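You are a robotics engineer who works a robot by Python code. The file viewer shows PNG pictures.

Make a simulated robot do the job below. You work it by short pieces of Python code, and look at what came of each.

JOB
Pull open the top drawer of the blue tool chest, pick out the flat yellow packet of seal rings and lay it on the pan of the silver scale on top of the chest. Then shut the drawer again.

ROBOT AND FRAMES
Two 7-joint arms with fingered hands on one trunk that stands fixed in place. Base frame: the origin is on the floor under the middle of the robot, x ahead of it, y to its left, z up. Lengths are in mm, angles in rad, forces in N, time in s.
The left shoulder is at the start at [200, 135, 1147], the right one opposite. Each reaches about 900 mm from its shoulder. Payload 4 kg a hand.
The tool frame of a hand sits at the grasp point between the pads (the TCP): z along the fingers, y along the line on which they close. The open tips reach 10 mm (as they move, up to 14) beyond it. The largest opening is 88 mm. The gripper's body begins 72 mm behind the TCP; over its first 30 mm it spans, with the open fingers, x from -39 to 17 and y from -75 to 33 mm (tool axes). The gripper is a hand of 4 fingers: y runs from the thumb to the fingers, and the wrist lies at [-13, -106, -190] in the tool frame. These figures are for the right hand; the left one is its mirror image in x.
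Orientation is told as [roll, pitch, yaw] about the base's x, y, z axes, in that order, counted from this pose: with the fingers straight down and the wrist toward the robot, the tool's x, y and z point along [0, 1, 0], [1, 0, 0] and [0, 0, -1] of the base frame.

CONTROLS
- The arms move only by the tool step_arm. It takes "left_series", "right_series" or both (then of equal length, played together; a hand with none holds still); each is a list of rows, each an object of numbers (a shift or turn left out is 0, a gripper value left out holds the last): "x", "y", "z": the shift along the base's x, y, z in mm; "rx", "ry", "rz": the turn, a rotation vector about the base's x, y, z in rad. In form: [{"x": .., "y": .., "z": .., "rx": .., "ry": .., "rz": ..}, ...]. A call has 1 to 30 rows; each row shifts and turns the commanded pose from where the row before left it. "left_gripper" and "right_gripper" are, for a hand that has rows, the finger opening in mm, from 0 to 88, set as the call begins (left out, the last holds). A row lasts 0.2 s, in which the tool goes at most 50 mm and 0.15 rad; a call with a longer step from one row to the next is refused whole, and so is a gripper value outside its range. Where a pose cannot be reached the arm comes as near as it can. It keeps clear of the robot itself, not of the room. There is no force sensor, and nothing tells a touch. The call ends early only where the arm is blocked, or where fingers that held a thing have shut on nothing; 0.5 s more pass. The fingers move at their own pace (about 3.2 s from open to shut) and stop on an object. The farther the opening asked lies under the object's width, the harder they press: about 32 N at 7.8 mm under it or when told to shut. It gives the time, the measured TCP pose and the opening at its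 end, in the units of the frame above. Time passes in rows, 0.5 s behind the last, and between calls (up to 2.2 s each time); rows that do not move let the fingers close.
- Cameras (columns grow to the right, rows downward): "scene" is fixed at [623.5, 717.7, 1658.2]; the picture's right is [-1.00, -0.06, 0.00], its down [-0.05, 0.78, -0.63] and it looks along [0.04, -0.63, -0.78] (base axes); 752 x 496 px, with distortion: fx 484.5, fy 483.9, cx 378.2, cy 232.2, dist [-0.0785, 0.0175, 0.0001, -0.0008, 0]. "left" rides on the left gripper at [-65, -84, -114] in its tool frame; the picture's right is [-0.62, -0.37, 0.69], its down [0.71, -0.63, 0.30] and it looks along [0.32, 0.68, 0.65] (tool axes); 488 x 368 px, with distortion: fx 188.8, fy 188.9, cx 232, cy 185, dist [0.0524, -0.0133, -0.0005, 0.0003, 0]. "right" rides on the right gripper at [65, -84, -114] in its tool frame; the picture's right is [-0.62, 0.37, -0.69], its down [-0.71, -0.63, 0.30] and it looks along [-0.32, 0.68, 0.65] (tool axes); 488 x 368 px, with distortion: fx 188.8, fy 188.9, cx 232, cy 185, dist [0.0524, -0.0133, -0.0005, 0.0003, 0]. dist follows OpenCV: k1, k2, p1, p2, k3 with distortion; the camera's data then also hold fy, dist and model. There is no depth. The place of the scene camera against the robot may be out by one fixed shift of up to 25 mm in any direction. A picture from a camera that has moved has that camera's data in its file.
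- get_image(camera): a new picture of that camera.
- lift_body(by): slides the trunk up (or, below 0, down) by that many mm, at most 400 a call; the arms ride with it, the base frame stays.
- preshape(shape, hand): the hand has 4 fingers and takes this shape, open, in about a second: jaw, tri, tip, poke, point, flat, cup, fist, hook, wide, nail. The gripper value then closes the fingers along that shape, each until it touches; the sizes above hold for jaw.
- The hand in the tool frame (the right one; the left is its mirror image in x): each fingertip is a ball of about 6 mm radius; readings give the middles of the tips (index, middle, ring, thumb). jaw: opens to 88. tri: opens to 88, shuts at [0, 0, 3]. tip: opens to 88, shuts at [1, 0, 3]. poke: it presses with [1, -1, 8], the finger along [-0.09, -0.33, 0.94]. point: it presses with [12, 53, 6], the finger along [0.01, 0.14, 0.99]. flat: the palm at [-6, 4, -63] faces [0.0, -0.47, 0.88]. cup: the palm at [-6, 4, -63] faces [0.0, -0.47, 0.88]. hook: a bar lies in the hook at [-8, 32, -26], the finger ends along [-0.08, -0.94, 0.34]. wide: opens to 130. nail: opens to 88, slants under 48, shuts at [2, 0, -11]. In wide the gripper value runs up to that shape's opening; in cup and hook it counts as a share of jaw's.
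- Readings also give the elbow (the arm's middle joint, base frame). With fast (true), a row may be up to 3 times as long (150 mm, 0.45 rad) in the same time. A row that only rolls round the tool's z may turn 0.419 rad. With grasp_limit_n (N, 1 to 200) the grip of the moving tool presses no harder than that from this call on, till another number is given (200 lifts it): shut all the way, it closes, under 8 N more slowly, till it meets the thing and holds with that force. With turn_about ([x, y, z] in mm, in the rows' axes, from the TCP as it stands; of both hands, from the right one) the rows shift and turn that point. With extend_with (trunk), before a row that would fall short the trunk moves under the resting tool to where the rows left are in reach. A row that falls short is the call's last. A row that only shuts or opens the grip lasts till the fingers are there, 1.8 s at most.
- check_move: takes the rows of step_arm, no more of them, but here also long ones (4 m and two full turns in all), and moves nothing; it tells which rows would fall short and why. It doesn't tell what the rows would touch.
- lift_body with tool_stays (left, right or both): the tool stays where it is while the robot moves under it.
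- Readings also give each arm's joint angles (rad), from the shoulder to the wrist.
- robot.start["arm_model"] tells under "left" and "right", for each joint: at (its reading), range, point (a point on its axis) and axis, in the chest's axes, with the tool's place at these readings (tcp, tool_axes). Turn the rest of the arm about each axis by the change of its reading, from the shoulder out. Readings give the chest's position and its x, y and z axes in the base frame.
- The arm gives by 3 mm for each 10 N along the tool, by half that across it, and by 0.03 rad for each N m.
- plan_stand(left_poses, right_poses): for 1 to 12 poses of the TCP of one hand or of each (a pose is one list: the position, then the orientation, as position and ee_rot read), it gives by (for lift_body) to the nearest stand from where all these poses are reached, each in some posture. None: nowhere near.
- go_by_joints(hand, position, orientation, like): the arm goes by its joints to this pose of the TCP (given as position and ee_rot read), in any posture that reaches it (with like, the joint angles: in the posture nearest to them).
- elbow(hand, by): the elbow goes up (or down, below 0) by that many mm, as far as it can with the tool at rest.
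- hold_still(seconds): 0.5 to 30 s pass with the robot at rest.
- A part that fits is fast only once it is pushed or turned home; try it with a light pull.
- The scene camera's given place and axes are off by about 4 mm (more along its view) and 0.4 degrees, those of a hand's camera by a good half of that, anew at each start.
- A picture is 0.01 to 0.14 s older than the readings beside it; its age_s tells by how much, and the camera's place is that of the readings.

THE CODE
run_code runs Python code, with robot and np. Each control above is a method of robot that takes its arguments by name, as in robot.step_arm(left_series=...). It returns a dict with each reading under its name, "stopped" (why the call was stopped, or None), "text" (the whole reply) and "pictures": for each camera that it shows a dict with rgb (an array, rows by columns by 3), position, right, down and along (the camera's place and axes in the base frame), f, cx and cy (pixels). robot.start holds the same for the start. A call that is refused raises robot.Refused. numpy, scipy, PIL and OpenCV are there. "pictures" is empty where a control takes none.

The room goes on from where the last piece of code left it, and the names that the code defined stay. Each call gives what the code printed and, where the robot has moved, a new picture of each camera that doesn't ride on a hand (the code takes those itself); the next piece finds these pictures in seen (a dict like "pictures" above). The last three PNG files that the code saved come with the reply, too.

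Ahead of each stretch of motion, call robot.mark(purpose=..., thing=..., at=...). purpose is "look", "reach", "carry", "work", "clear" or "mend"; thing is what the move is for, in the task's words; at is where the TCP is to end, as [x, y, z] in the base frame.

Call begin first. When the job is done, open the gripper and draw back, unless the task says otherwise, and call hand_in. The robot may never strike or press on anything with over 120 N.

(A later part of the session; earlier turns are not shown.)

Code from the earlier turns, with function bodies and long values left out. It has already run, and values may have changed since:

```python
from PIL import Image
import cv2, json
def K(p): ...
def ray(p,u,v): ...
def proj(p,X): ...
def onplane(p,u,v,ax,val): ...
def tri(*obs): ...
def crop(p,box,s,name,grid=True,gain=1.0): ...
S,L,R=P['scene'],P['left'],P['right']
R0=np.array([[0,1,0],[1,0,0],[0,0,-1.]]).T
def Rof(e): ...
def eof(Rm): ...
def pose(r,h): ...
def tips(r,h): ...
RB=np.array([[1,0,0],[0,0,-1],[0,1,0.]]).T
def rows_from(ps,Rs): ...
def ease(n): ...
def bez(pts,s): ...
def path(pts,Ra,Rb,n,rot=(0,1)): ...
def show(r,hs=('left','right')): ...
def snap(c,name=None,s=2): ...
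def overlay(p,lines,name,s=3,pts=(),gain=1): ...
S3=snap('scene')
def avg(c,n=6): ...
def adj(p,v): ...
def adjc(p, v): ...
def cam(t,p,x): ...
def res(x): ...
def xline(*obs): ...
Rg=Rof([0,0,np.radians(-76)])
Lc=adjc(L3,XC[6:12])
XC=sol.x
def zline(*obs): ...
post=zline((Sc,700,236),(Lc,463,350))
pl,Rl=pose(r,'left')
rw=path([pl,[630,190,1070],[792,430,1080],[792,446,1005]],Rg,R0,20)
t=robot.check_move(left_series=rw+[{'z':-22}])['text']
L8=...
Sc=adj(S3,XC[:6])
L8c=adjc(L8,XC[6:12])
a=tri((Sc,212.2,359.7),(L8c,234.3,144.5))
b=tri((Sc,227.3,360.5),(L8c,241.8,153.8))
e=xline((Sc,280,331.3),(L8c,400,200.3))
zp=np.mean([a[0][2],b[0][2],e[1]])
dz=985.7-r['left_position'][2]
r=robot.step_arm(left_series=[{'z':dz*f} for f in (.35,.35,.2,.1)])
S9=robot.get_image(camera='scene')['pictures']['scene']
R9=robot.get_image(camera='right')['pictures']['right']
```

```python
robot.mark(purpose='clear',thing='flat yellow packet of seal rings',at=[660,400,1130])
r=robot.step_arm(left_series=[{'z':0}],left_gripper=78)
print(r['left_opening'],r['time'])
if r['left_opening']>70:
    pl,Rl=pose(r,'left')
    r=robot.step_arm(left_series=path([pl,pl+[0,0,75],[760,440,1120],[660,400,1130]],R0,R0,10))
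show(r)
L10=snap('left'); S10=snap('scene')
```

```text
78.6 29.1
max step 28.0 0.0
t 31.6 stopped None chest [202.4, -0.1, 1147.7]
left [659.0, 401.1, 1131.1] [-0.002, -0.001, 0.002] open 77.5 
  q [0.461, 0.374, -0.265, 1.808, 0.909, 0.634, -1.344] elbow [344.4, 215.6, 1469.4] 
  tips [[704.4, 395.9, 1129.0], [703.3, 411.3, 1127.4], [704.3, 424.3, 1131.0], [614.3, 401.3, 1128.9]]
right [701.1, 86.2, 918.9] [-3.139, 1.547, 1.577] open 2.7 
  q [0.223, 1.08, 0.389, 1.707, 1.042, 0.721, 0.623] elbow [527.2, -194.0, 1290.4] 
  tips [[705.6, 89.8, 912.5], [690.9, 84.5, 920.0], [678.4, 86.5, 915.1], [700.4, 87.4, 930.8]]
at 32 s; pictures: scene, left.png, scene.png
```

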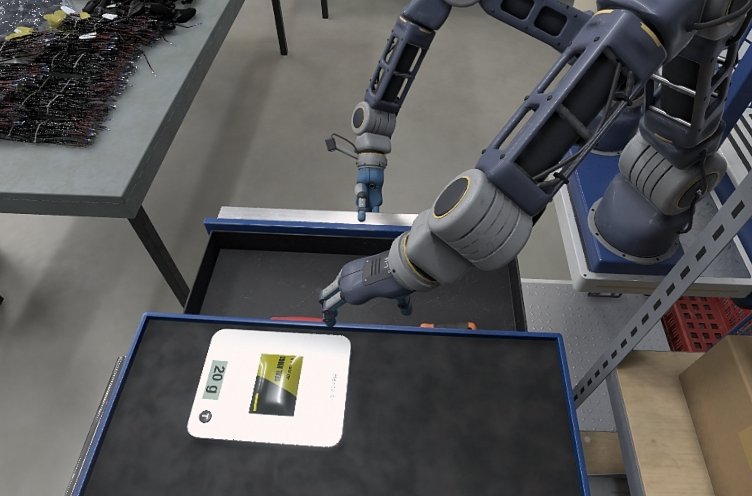

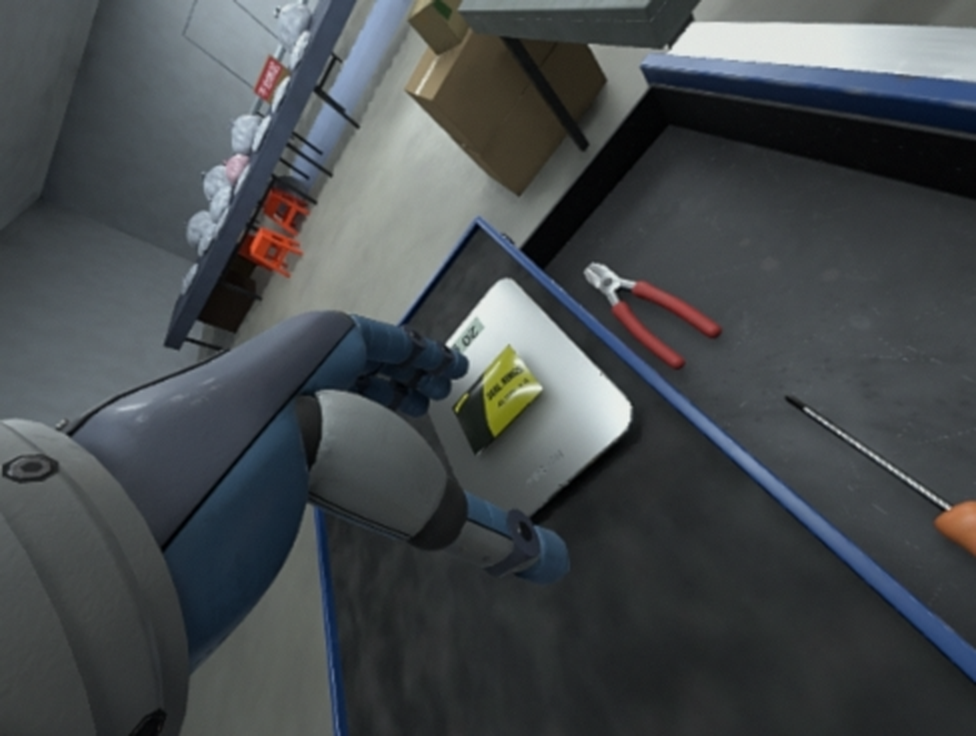

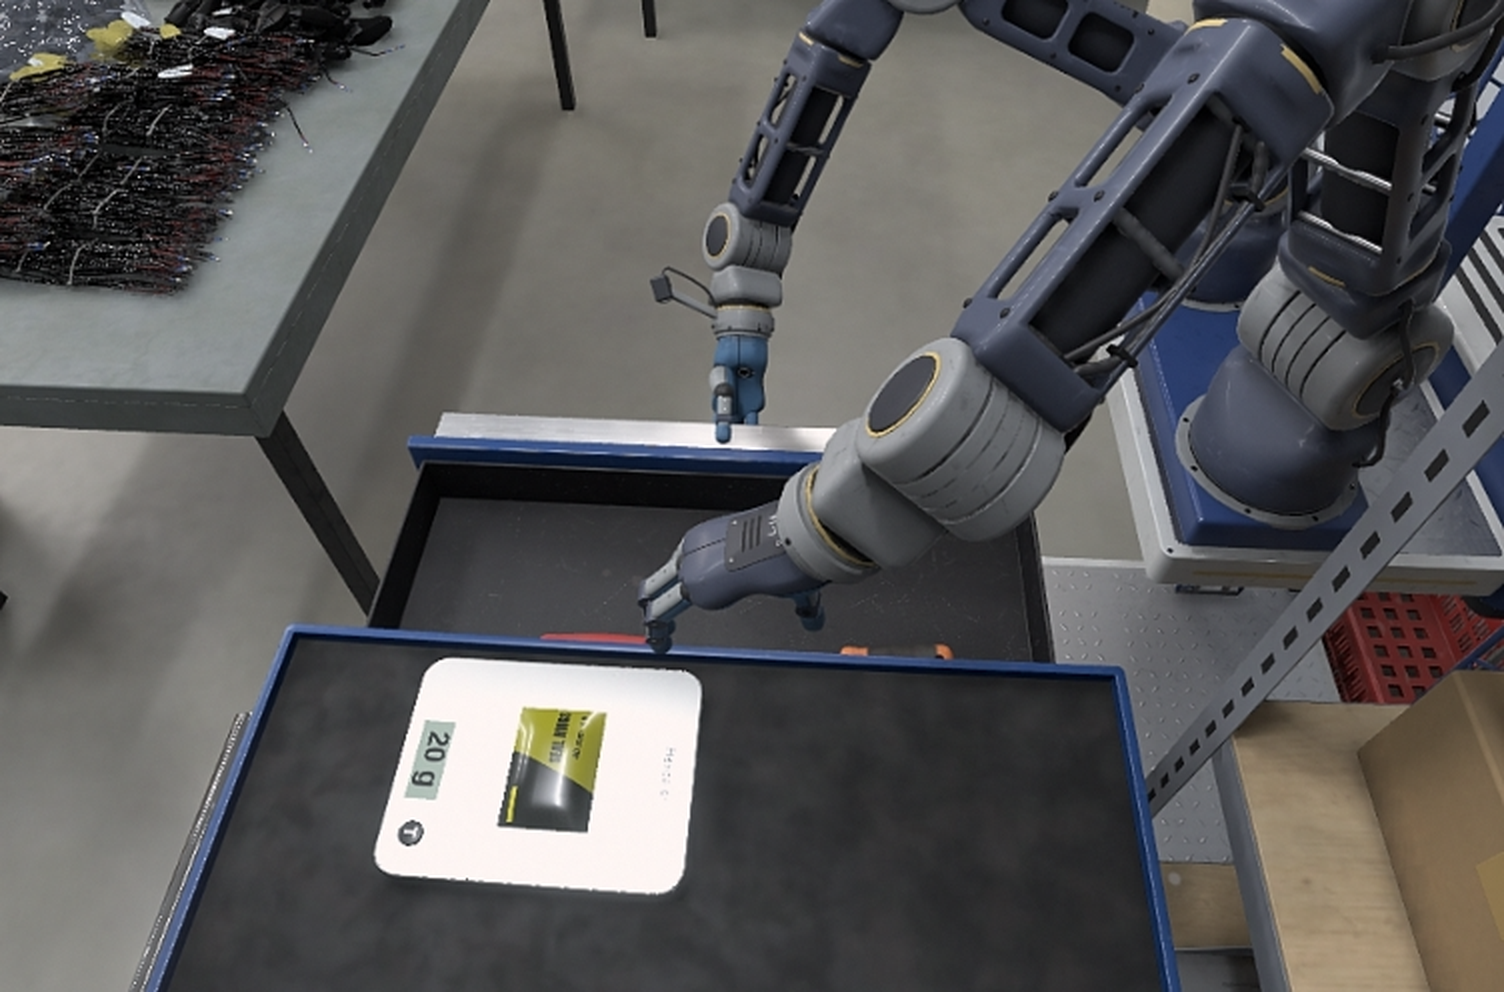

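```python
robot.mark(purpose='work',thing='top drawer of the blue tool chest',at=[700,327,918])
r=robot.step_arm(right_series=path([[0,0,0],[0,238,0]],RB,RB,16)+[{'y':4}])
show(r,['right'])
R11=snap('right'); L11=snap('left'); S11=robot.get_image(camera='scene')['pictures']['scene']
a=np.vstack([S['rgb'][295:335,135:275],S11['rgb'][295:335,135:275]])
Image.fromarray(cv2.resize(a,None,fx=8,fy=8,interpolation=cv2.INTER_CUBIC)).save('a.png')
for q in (S,S11): print(q['rgb'][304:320,225:235].mean((1,2)).round())
```

```text
max step 19.6 0.0
t 35.3 stopped None chest [202.4, 0.2, 1147.6]
right [701.7, 327.6, 917.7] [-3.061, 1.547, 1.652] open 3.1 
  q [-0.225, 1.208, 0.463, 1.388, 1.138, 0.501, 0.89] elbow [536.1, -38.3, 1246.2] 
  tips [[707.0, 329.7, 911.6], [693.6, 326.6, 919.5], [678.5, 328.3, 915.2], [701.3, 329.0, 931.2]]
[113. 113. 112. 112. 112. 111. 110. 166. 216. 215. 219. 224. 201.  99.
 101. 118.]
[113. 112. 112. 112. 112. 110. 113. 180. 219. 216. 220. 223. 201.  99.
 100. 117.]
at 35 s; pictures: scene, right.png, left.png, a.png
```

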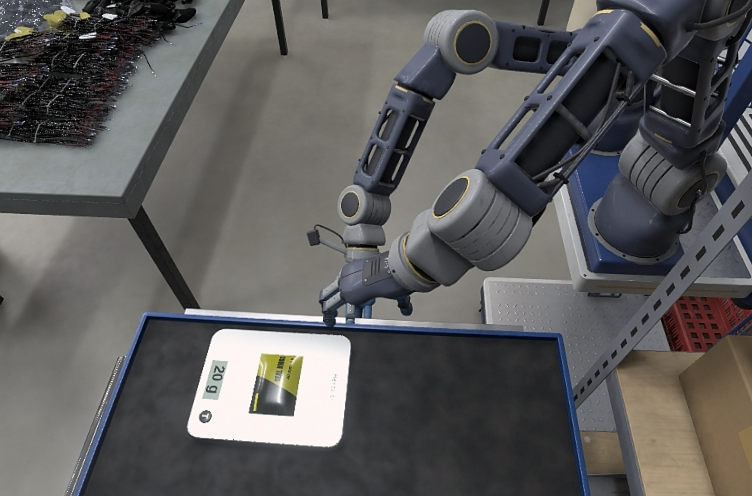

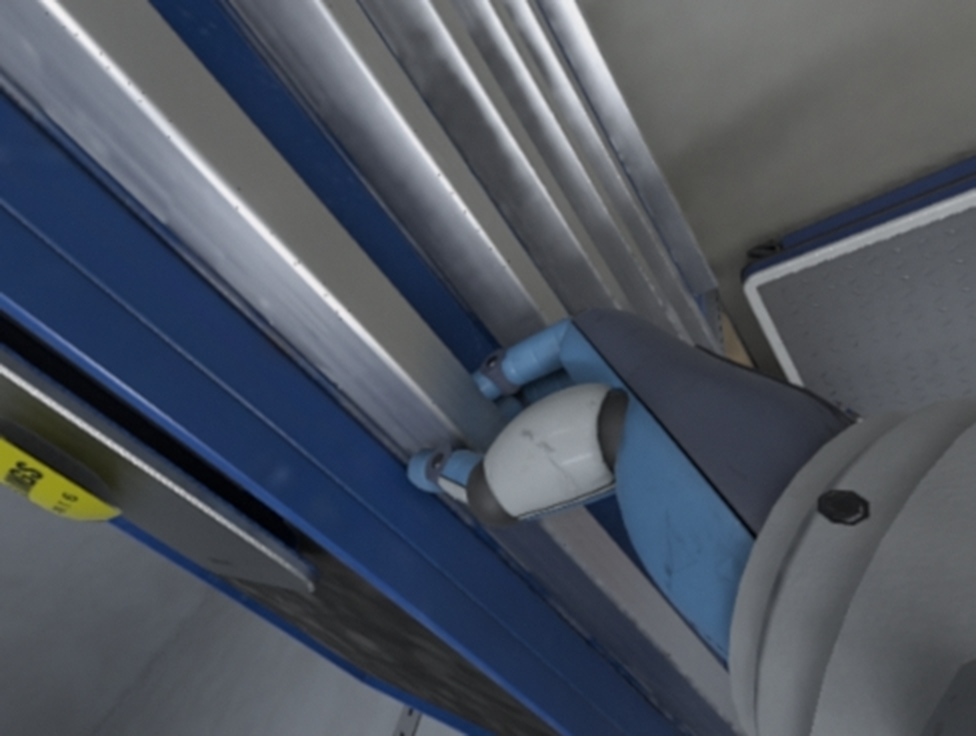

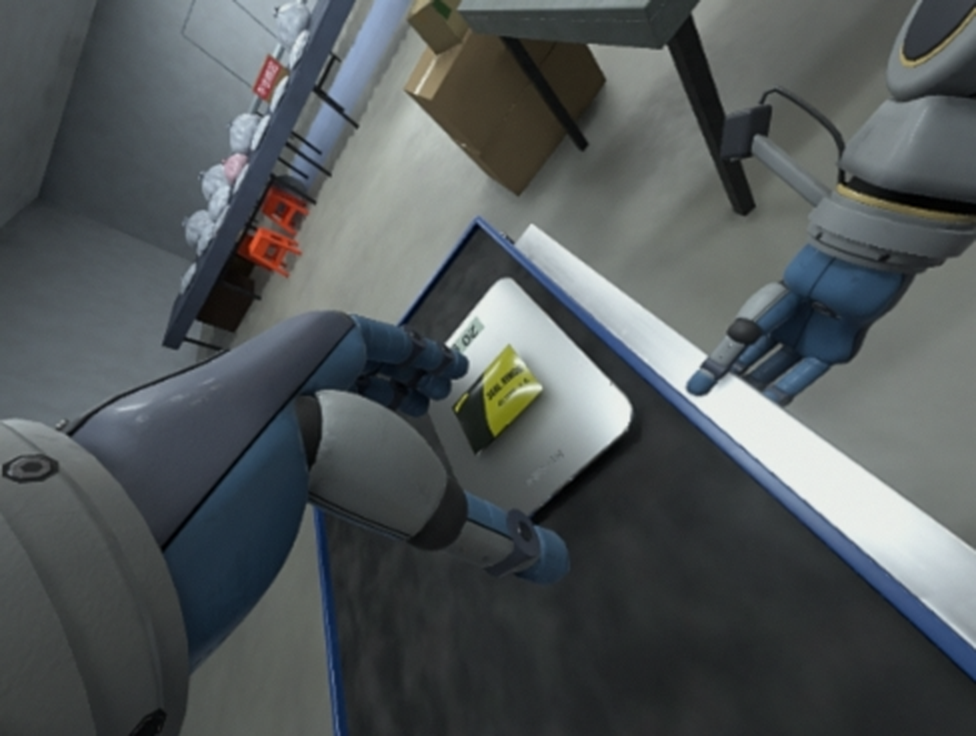

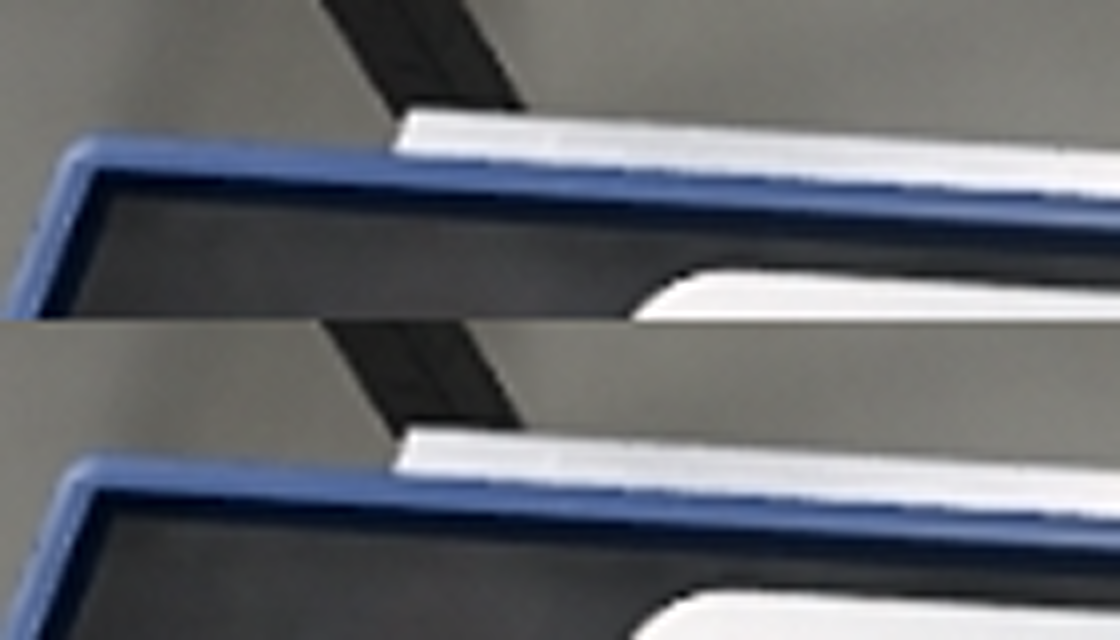

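```python
robot.mark(purpose='clear',thing='top drawer of the blue tool chest',at=[690,170,940])
r=robot.step_arm(right_series=[{'z':-2}],right_gripper=60)
show(r,['right'])
tp=tips(r,'right')
if tp[:3,2].max()<891:
    pr,_=pose(r,'right')
    r=robot.step_arm(right_series=path([pr,pr+[0,-90,0],[690,170,940]],RB,RB,8))
show(r)
R12=snap('right'); L12=snap('left'); S12=snap('scene')
for q in (S,S12): print(q['rgb'][304:320,225:235].mean((1,2)).round())
```

```text
t 36.0 stopped None chest [202.3, 0.2, 1147.8]
right [700.4, 326.8, 917.2] [-3.127, 1.563, 1.584] open 12.1 
  q [-0.239, 1.201, 0.449, 1.384, 1.129, 0.499, 0.909] elbow [535.9, -36.9, 1246.1] 
  tips [[705.0, 329.7, 908.1], [692.3, 325.0, 914.5], [677.5, 327.0, 911.7], [699.3, 329.5, 935.1]]
t 36.0 stopped None chest [202.3, 0.2, 1147.8]
left [658.5, 401.2, 1130.8] [-0.001, 0.001, 0.002] open 77.5 
  q [0.461, 0.374, -0.265, 1.81, 0.909, 0.635, -1.344] elbow [341.1, 219.5, 1470.4] 
  tips [[703.9, 396.0, 1128.6], [702.8, 411.4, 1127.0], [703.8, 424.4, 1130.6], [613.8, 401.4, 1128.6]]
right [700.4, 326.8, 917.2] [-3.127, 1.563, 1.584] open 12.1 
  q [-0.239, 1.201, 0.449, 1.384, 1.129, 0.499, 0.909] elbow [535.9, -36.9, 1246.1] 
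  tips [[705.0, 329.7, 908.1], [692.3, 325.0, 914.5], [677.5, 327.0, 911.7], [699.3, 329.5, 935.1]]
[113. 113. 112. 112. 112. 111. 110. 166. 216. 215. 219. 224. 201.  99.
 101. 118.]
[112. 112. 112. 112. 112. 110. 113. 177. 218. 216. 220. 224. 201.  99.
 100. 118.]
at 36 s; pictures: scene, right.png, left.png, scene.png
```

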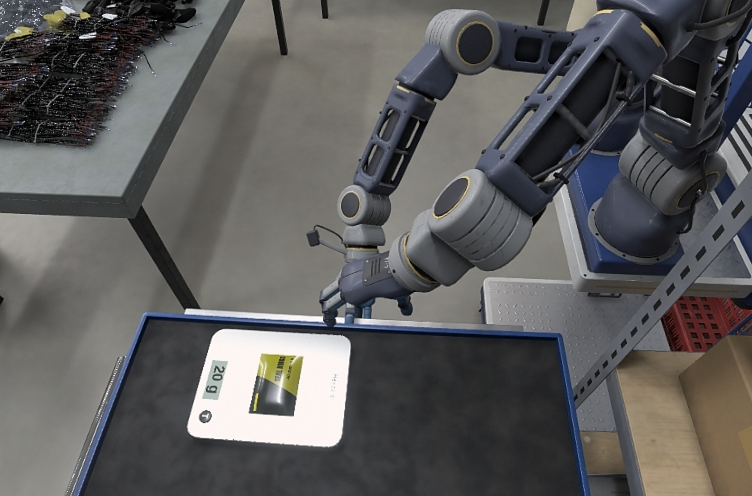

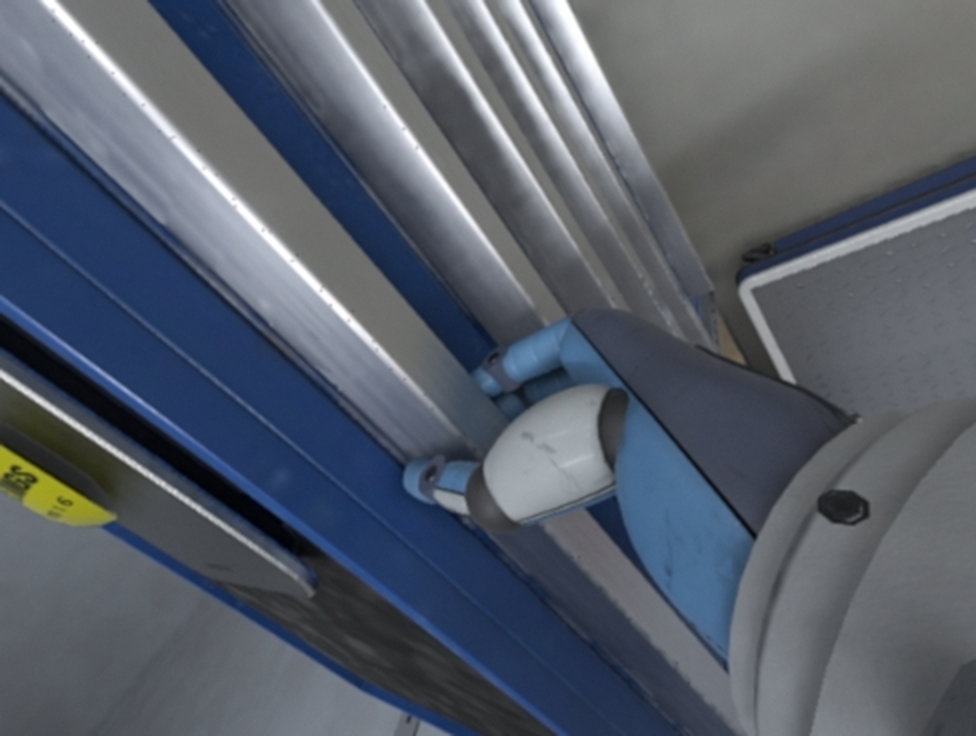

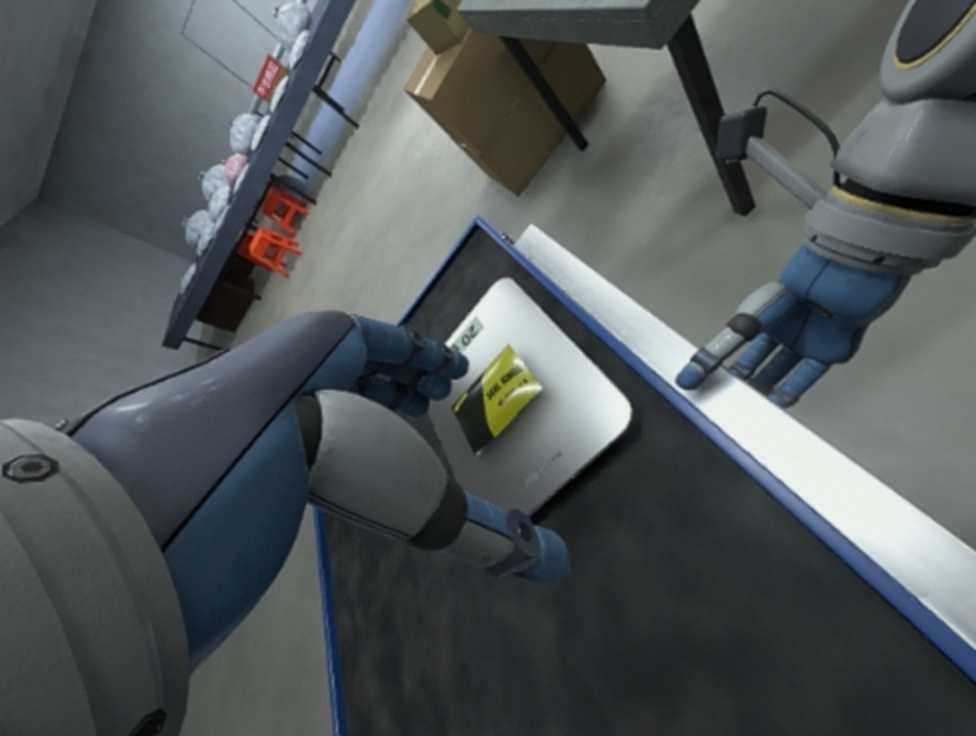

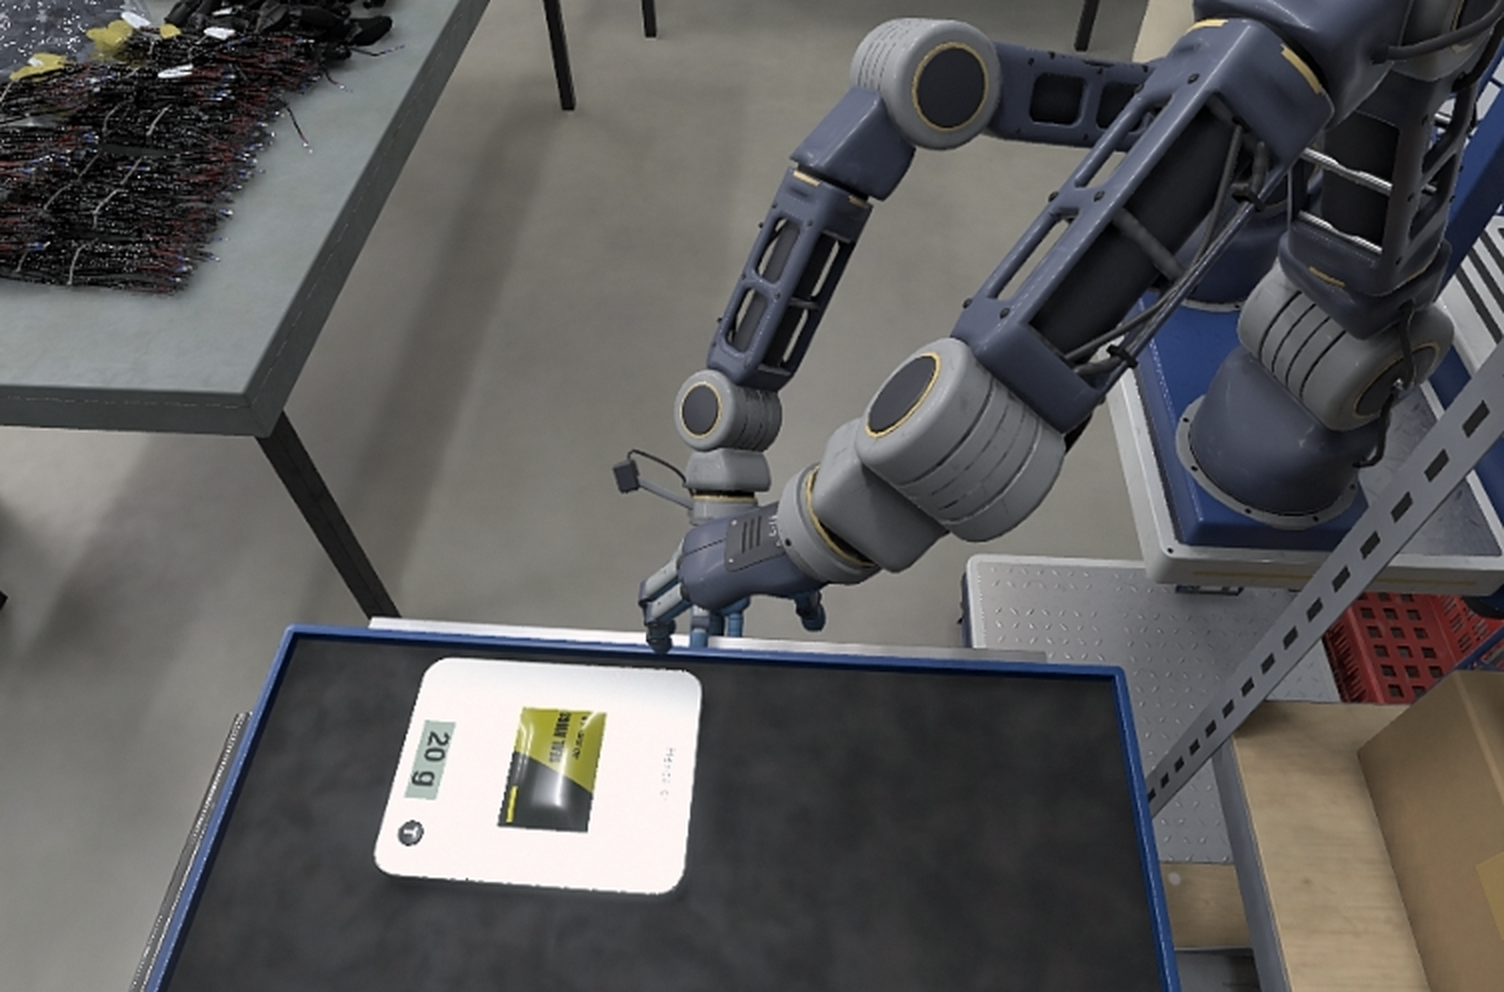

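```python
r=robot.step_arm(right_series=[{'z':0}],right_gripper=60)
show(r,['right'])
tp=tips(r,'right')
if tp[:3,2].max()<891:
    pr,_=pose(r,'right')
    r=robot.step_arm(right_series=path([pr,pr+[0,-90,-4],[690,170,930]],RB,RB,8))
show(r)
R12=snap('right'); L12=snap('left'); S12=snap('scene')
for q in (S,S12): print(q['rgb'][304:320,225:235].mean((1,2)).round())
```

```text
t 36.7 stopped None chest [202.3, 0.2, 1147.7]
right [701.1, 327.7, 917.1] [-0.725, 1.571, -2.294] open 63.0 
  q [-0.244, 1.197, 0.442, 1.384, 1.124, 0.499, 0.92] elbow [533.7, -36.9, 1248.7] 
  tips [[706.0, 331.6, 881.4], [691.7, 331.3, 882.2], [678.0, 328.3, 880.5], [701.2, 330.4, 953.8]]
max step 26.4 0.0
t 38.8 stopped None chest [202.3, 0.0, 1148.0]
left [658.6, 400.9, 1130.7] [-0.001, 0.001, 0.002] open 77.5 
  q [0.461, 0.375, -0.265, 1.81, 0.909, 0.634, -1.346] elbow [344.9, 218.1, 1472.2] 
  tips [[704.0, 395.7, 1128.5], [702.9, 411.1, 1126.9], [703.9, 424.1, 1130.5], [613.9, 401.1, 1128.5]]
right [687.8, 170.7, 929.9] [-0.516, 1.571, -2.085] open 63.1 
  q [0.086, 1.059, 0.447, 1.719, 1.138, 0.588, 0.661] elbow [532.7, -147.7, 1292.9] 
  tips [[692.7, 174.6, 894.2], [678.4, 174.3, 895.0], [664.7, 171.3, 893.3], [687.9, 173.4, 966.6]]
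[113. 113. 112. 112. 112. 111. 110. 166. 216. 215. 219. 224. 201.  99.
 101. 118.]
[112. 112. 112. 112. 112. 110. 112. 176. 218. 216. 220. 224. 201.  99.
 101. 118.]
at 39 s; pictures: scene, right.png, left.png, scene.png
```

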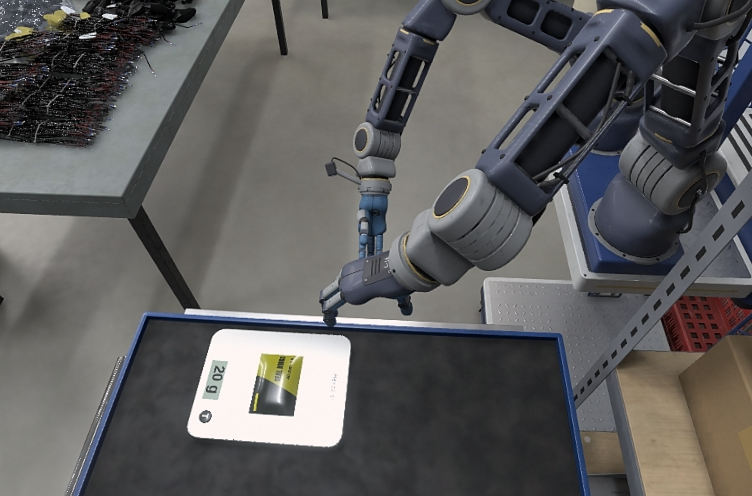

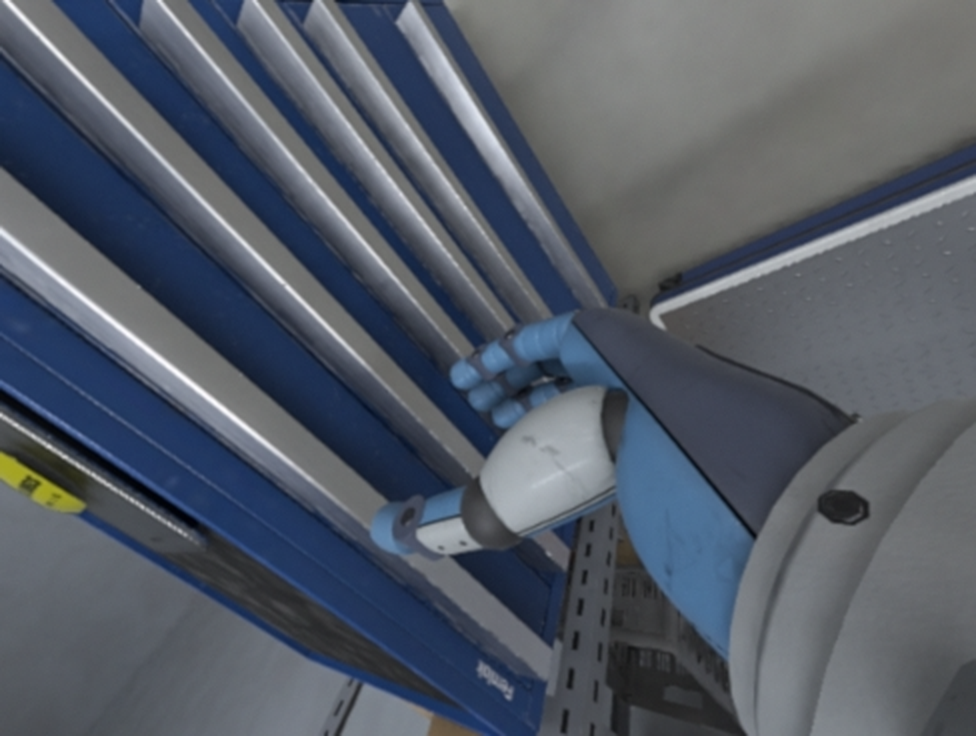

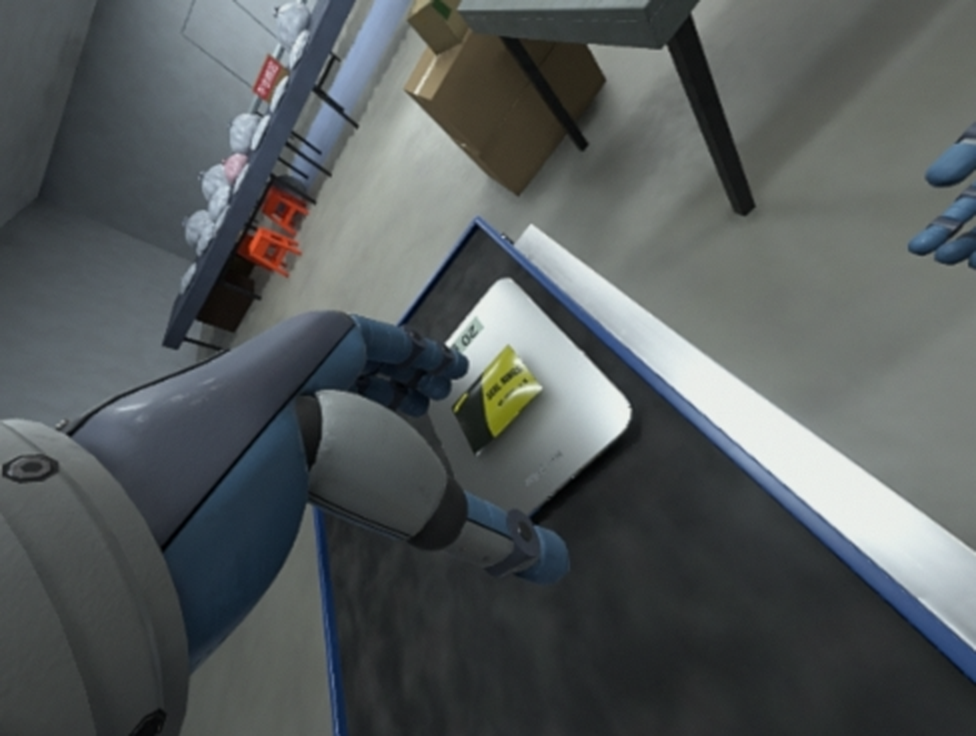

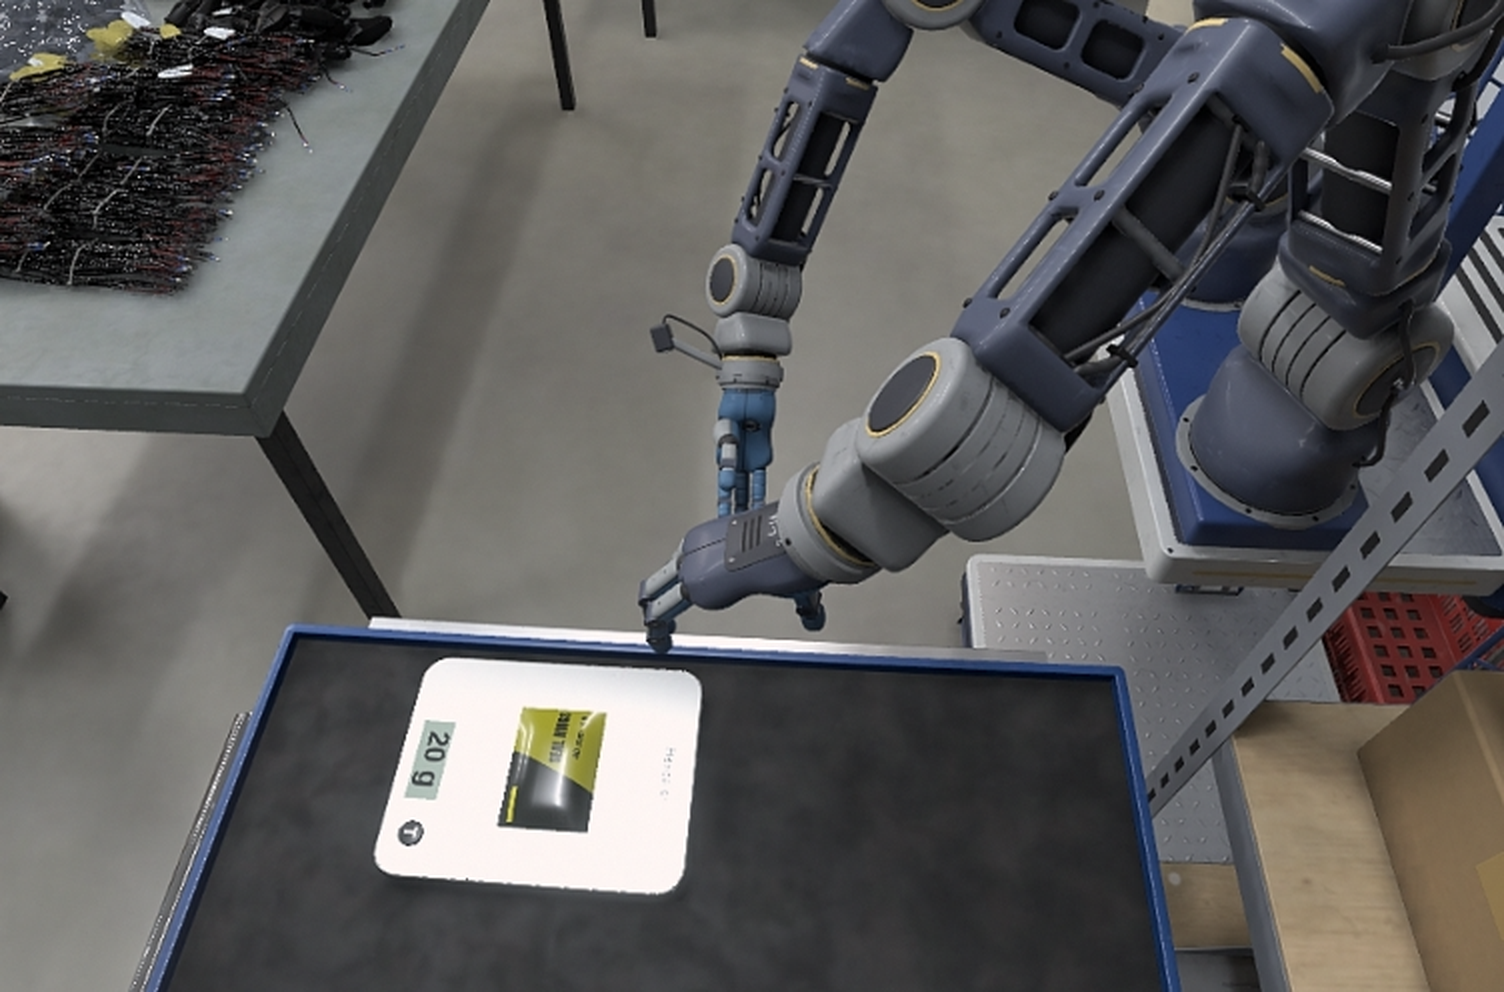

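Request:
hand_in()

```text
Handed in.
```

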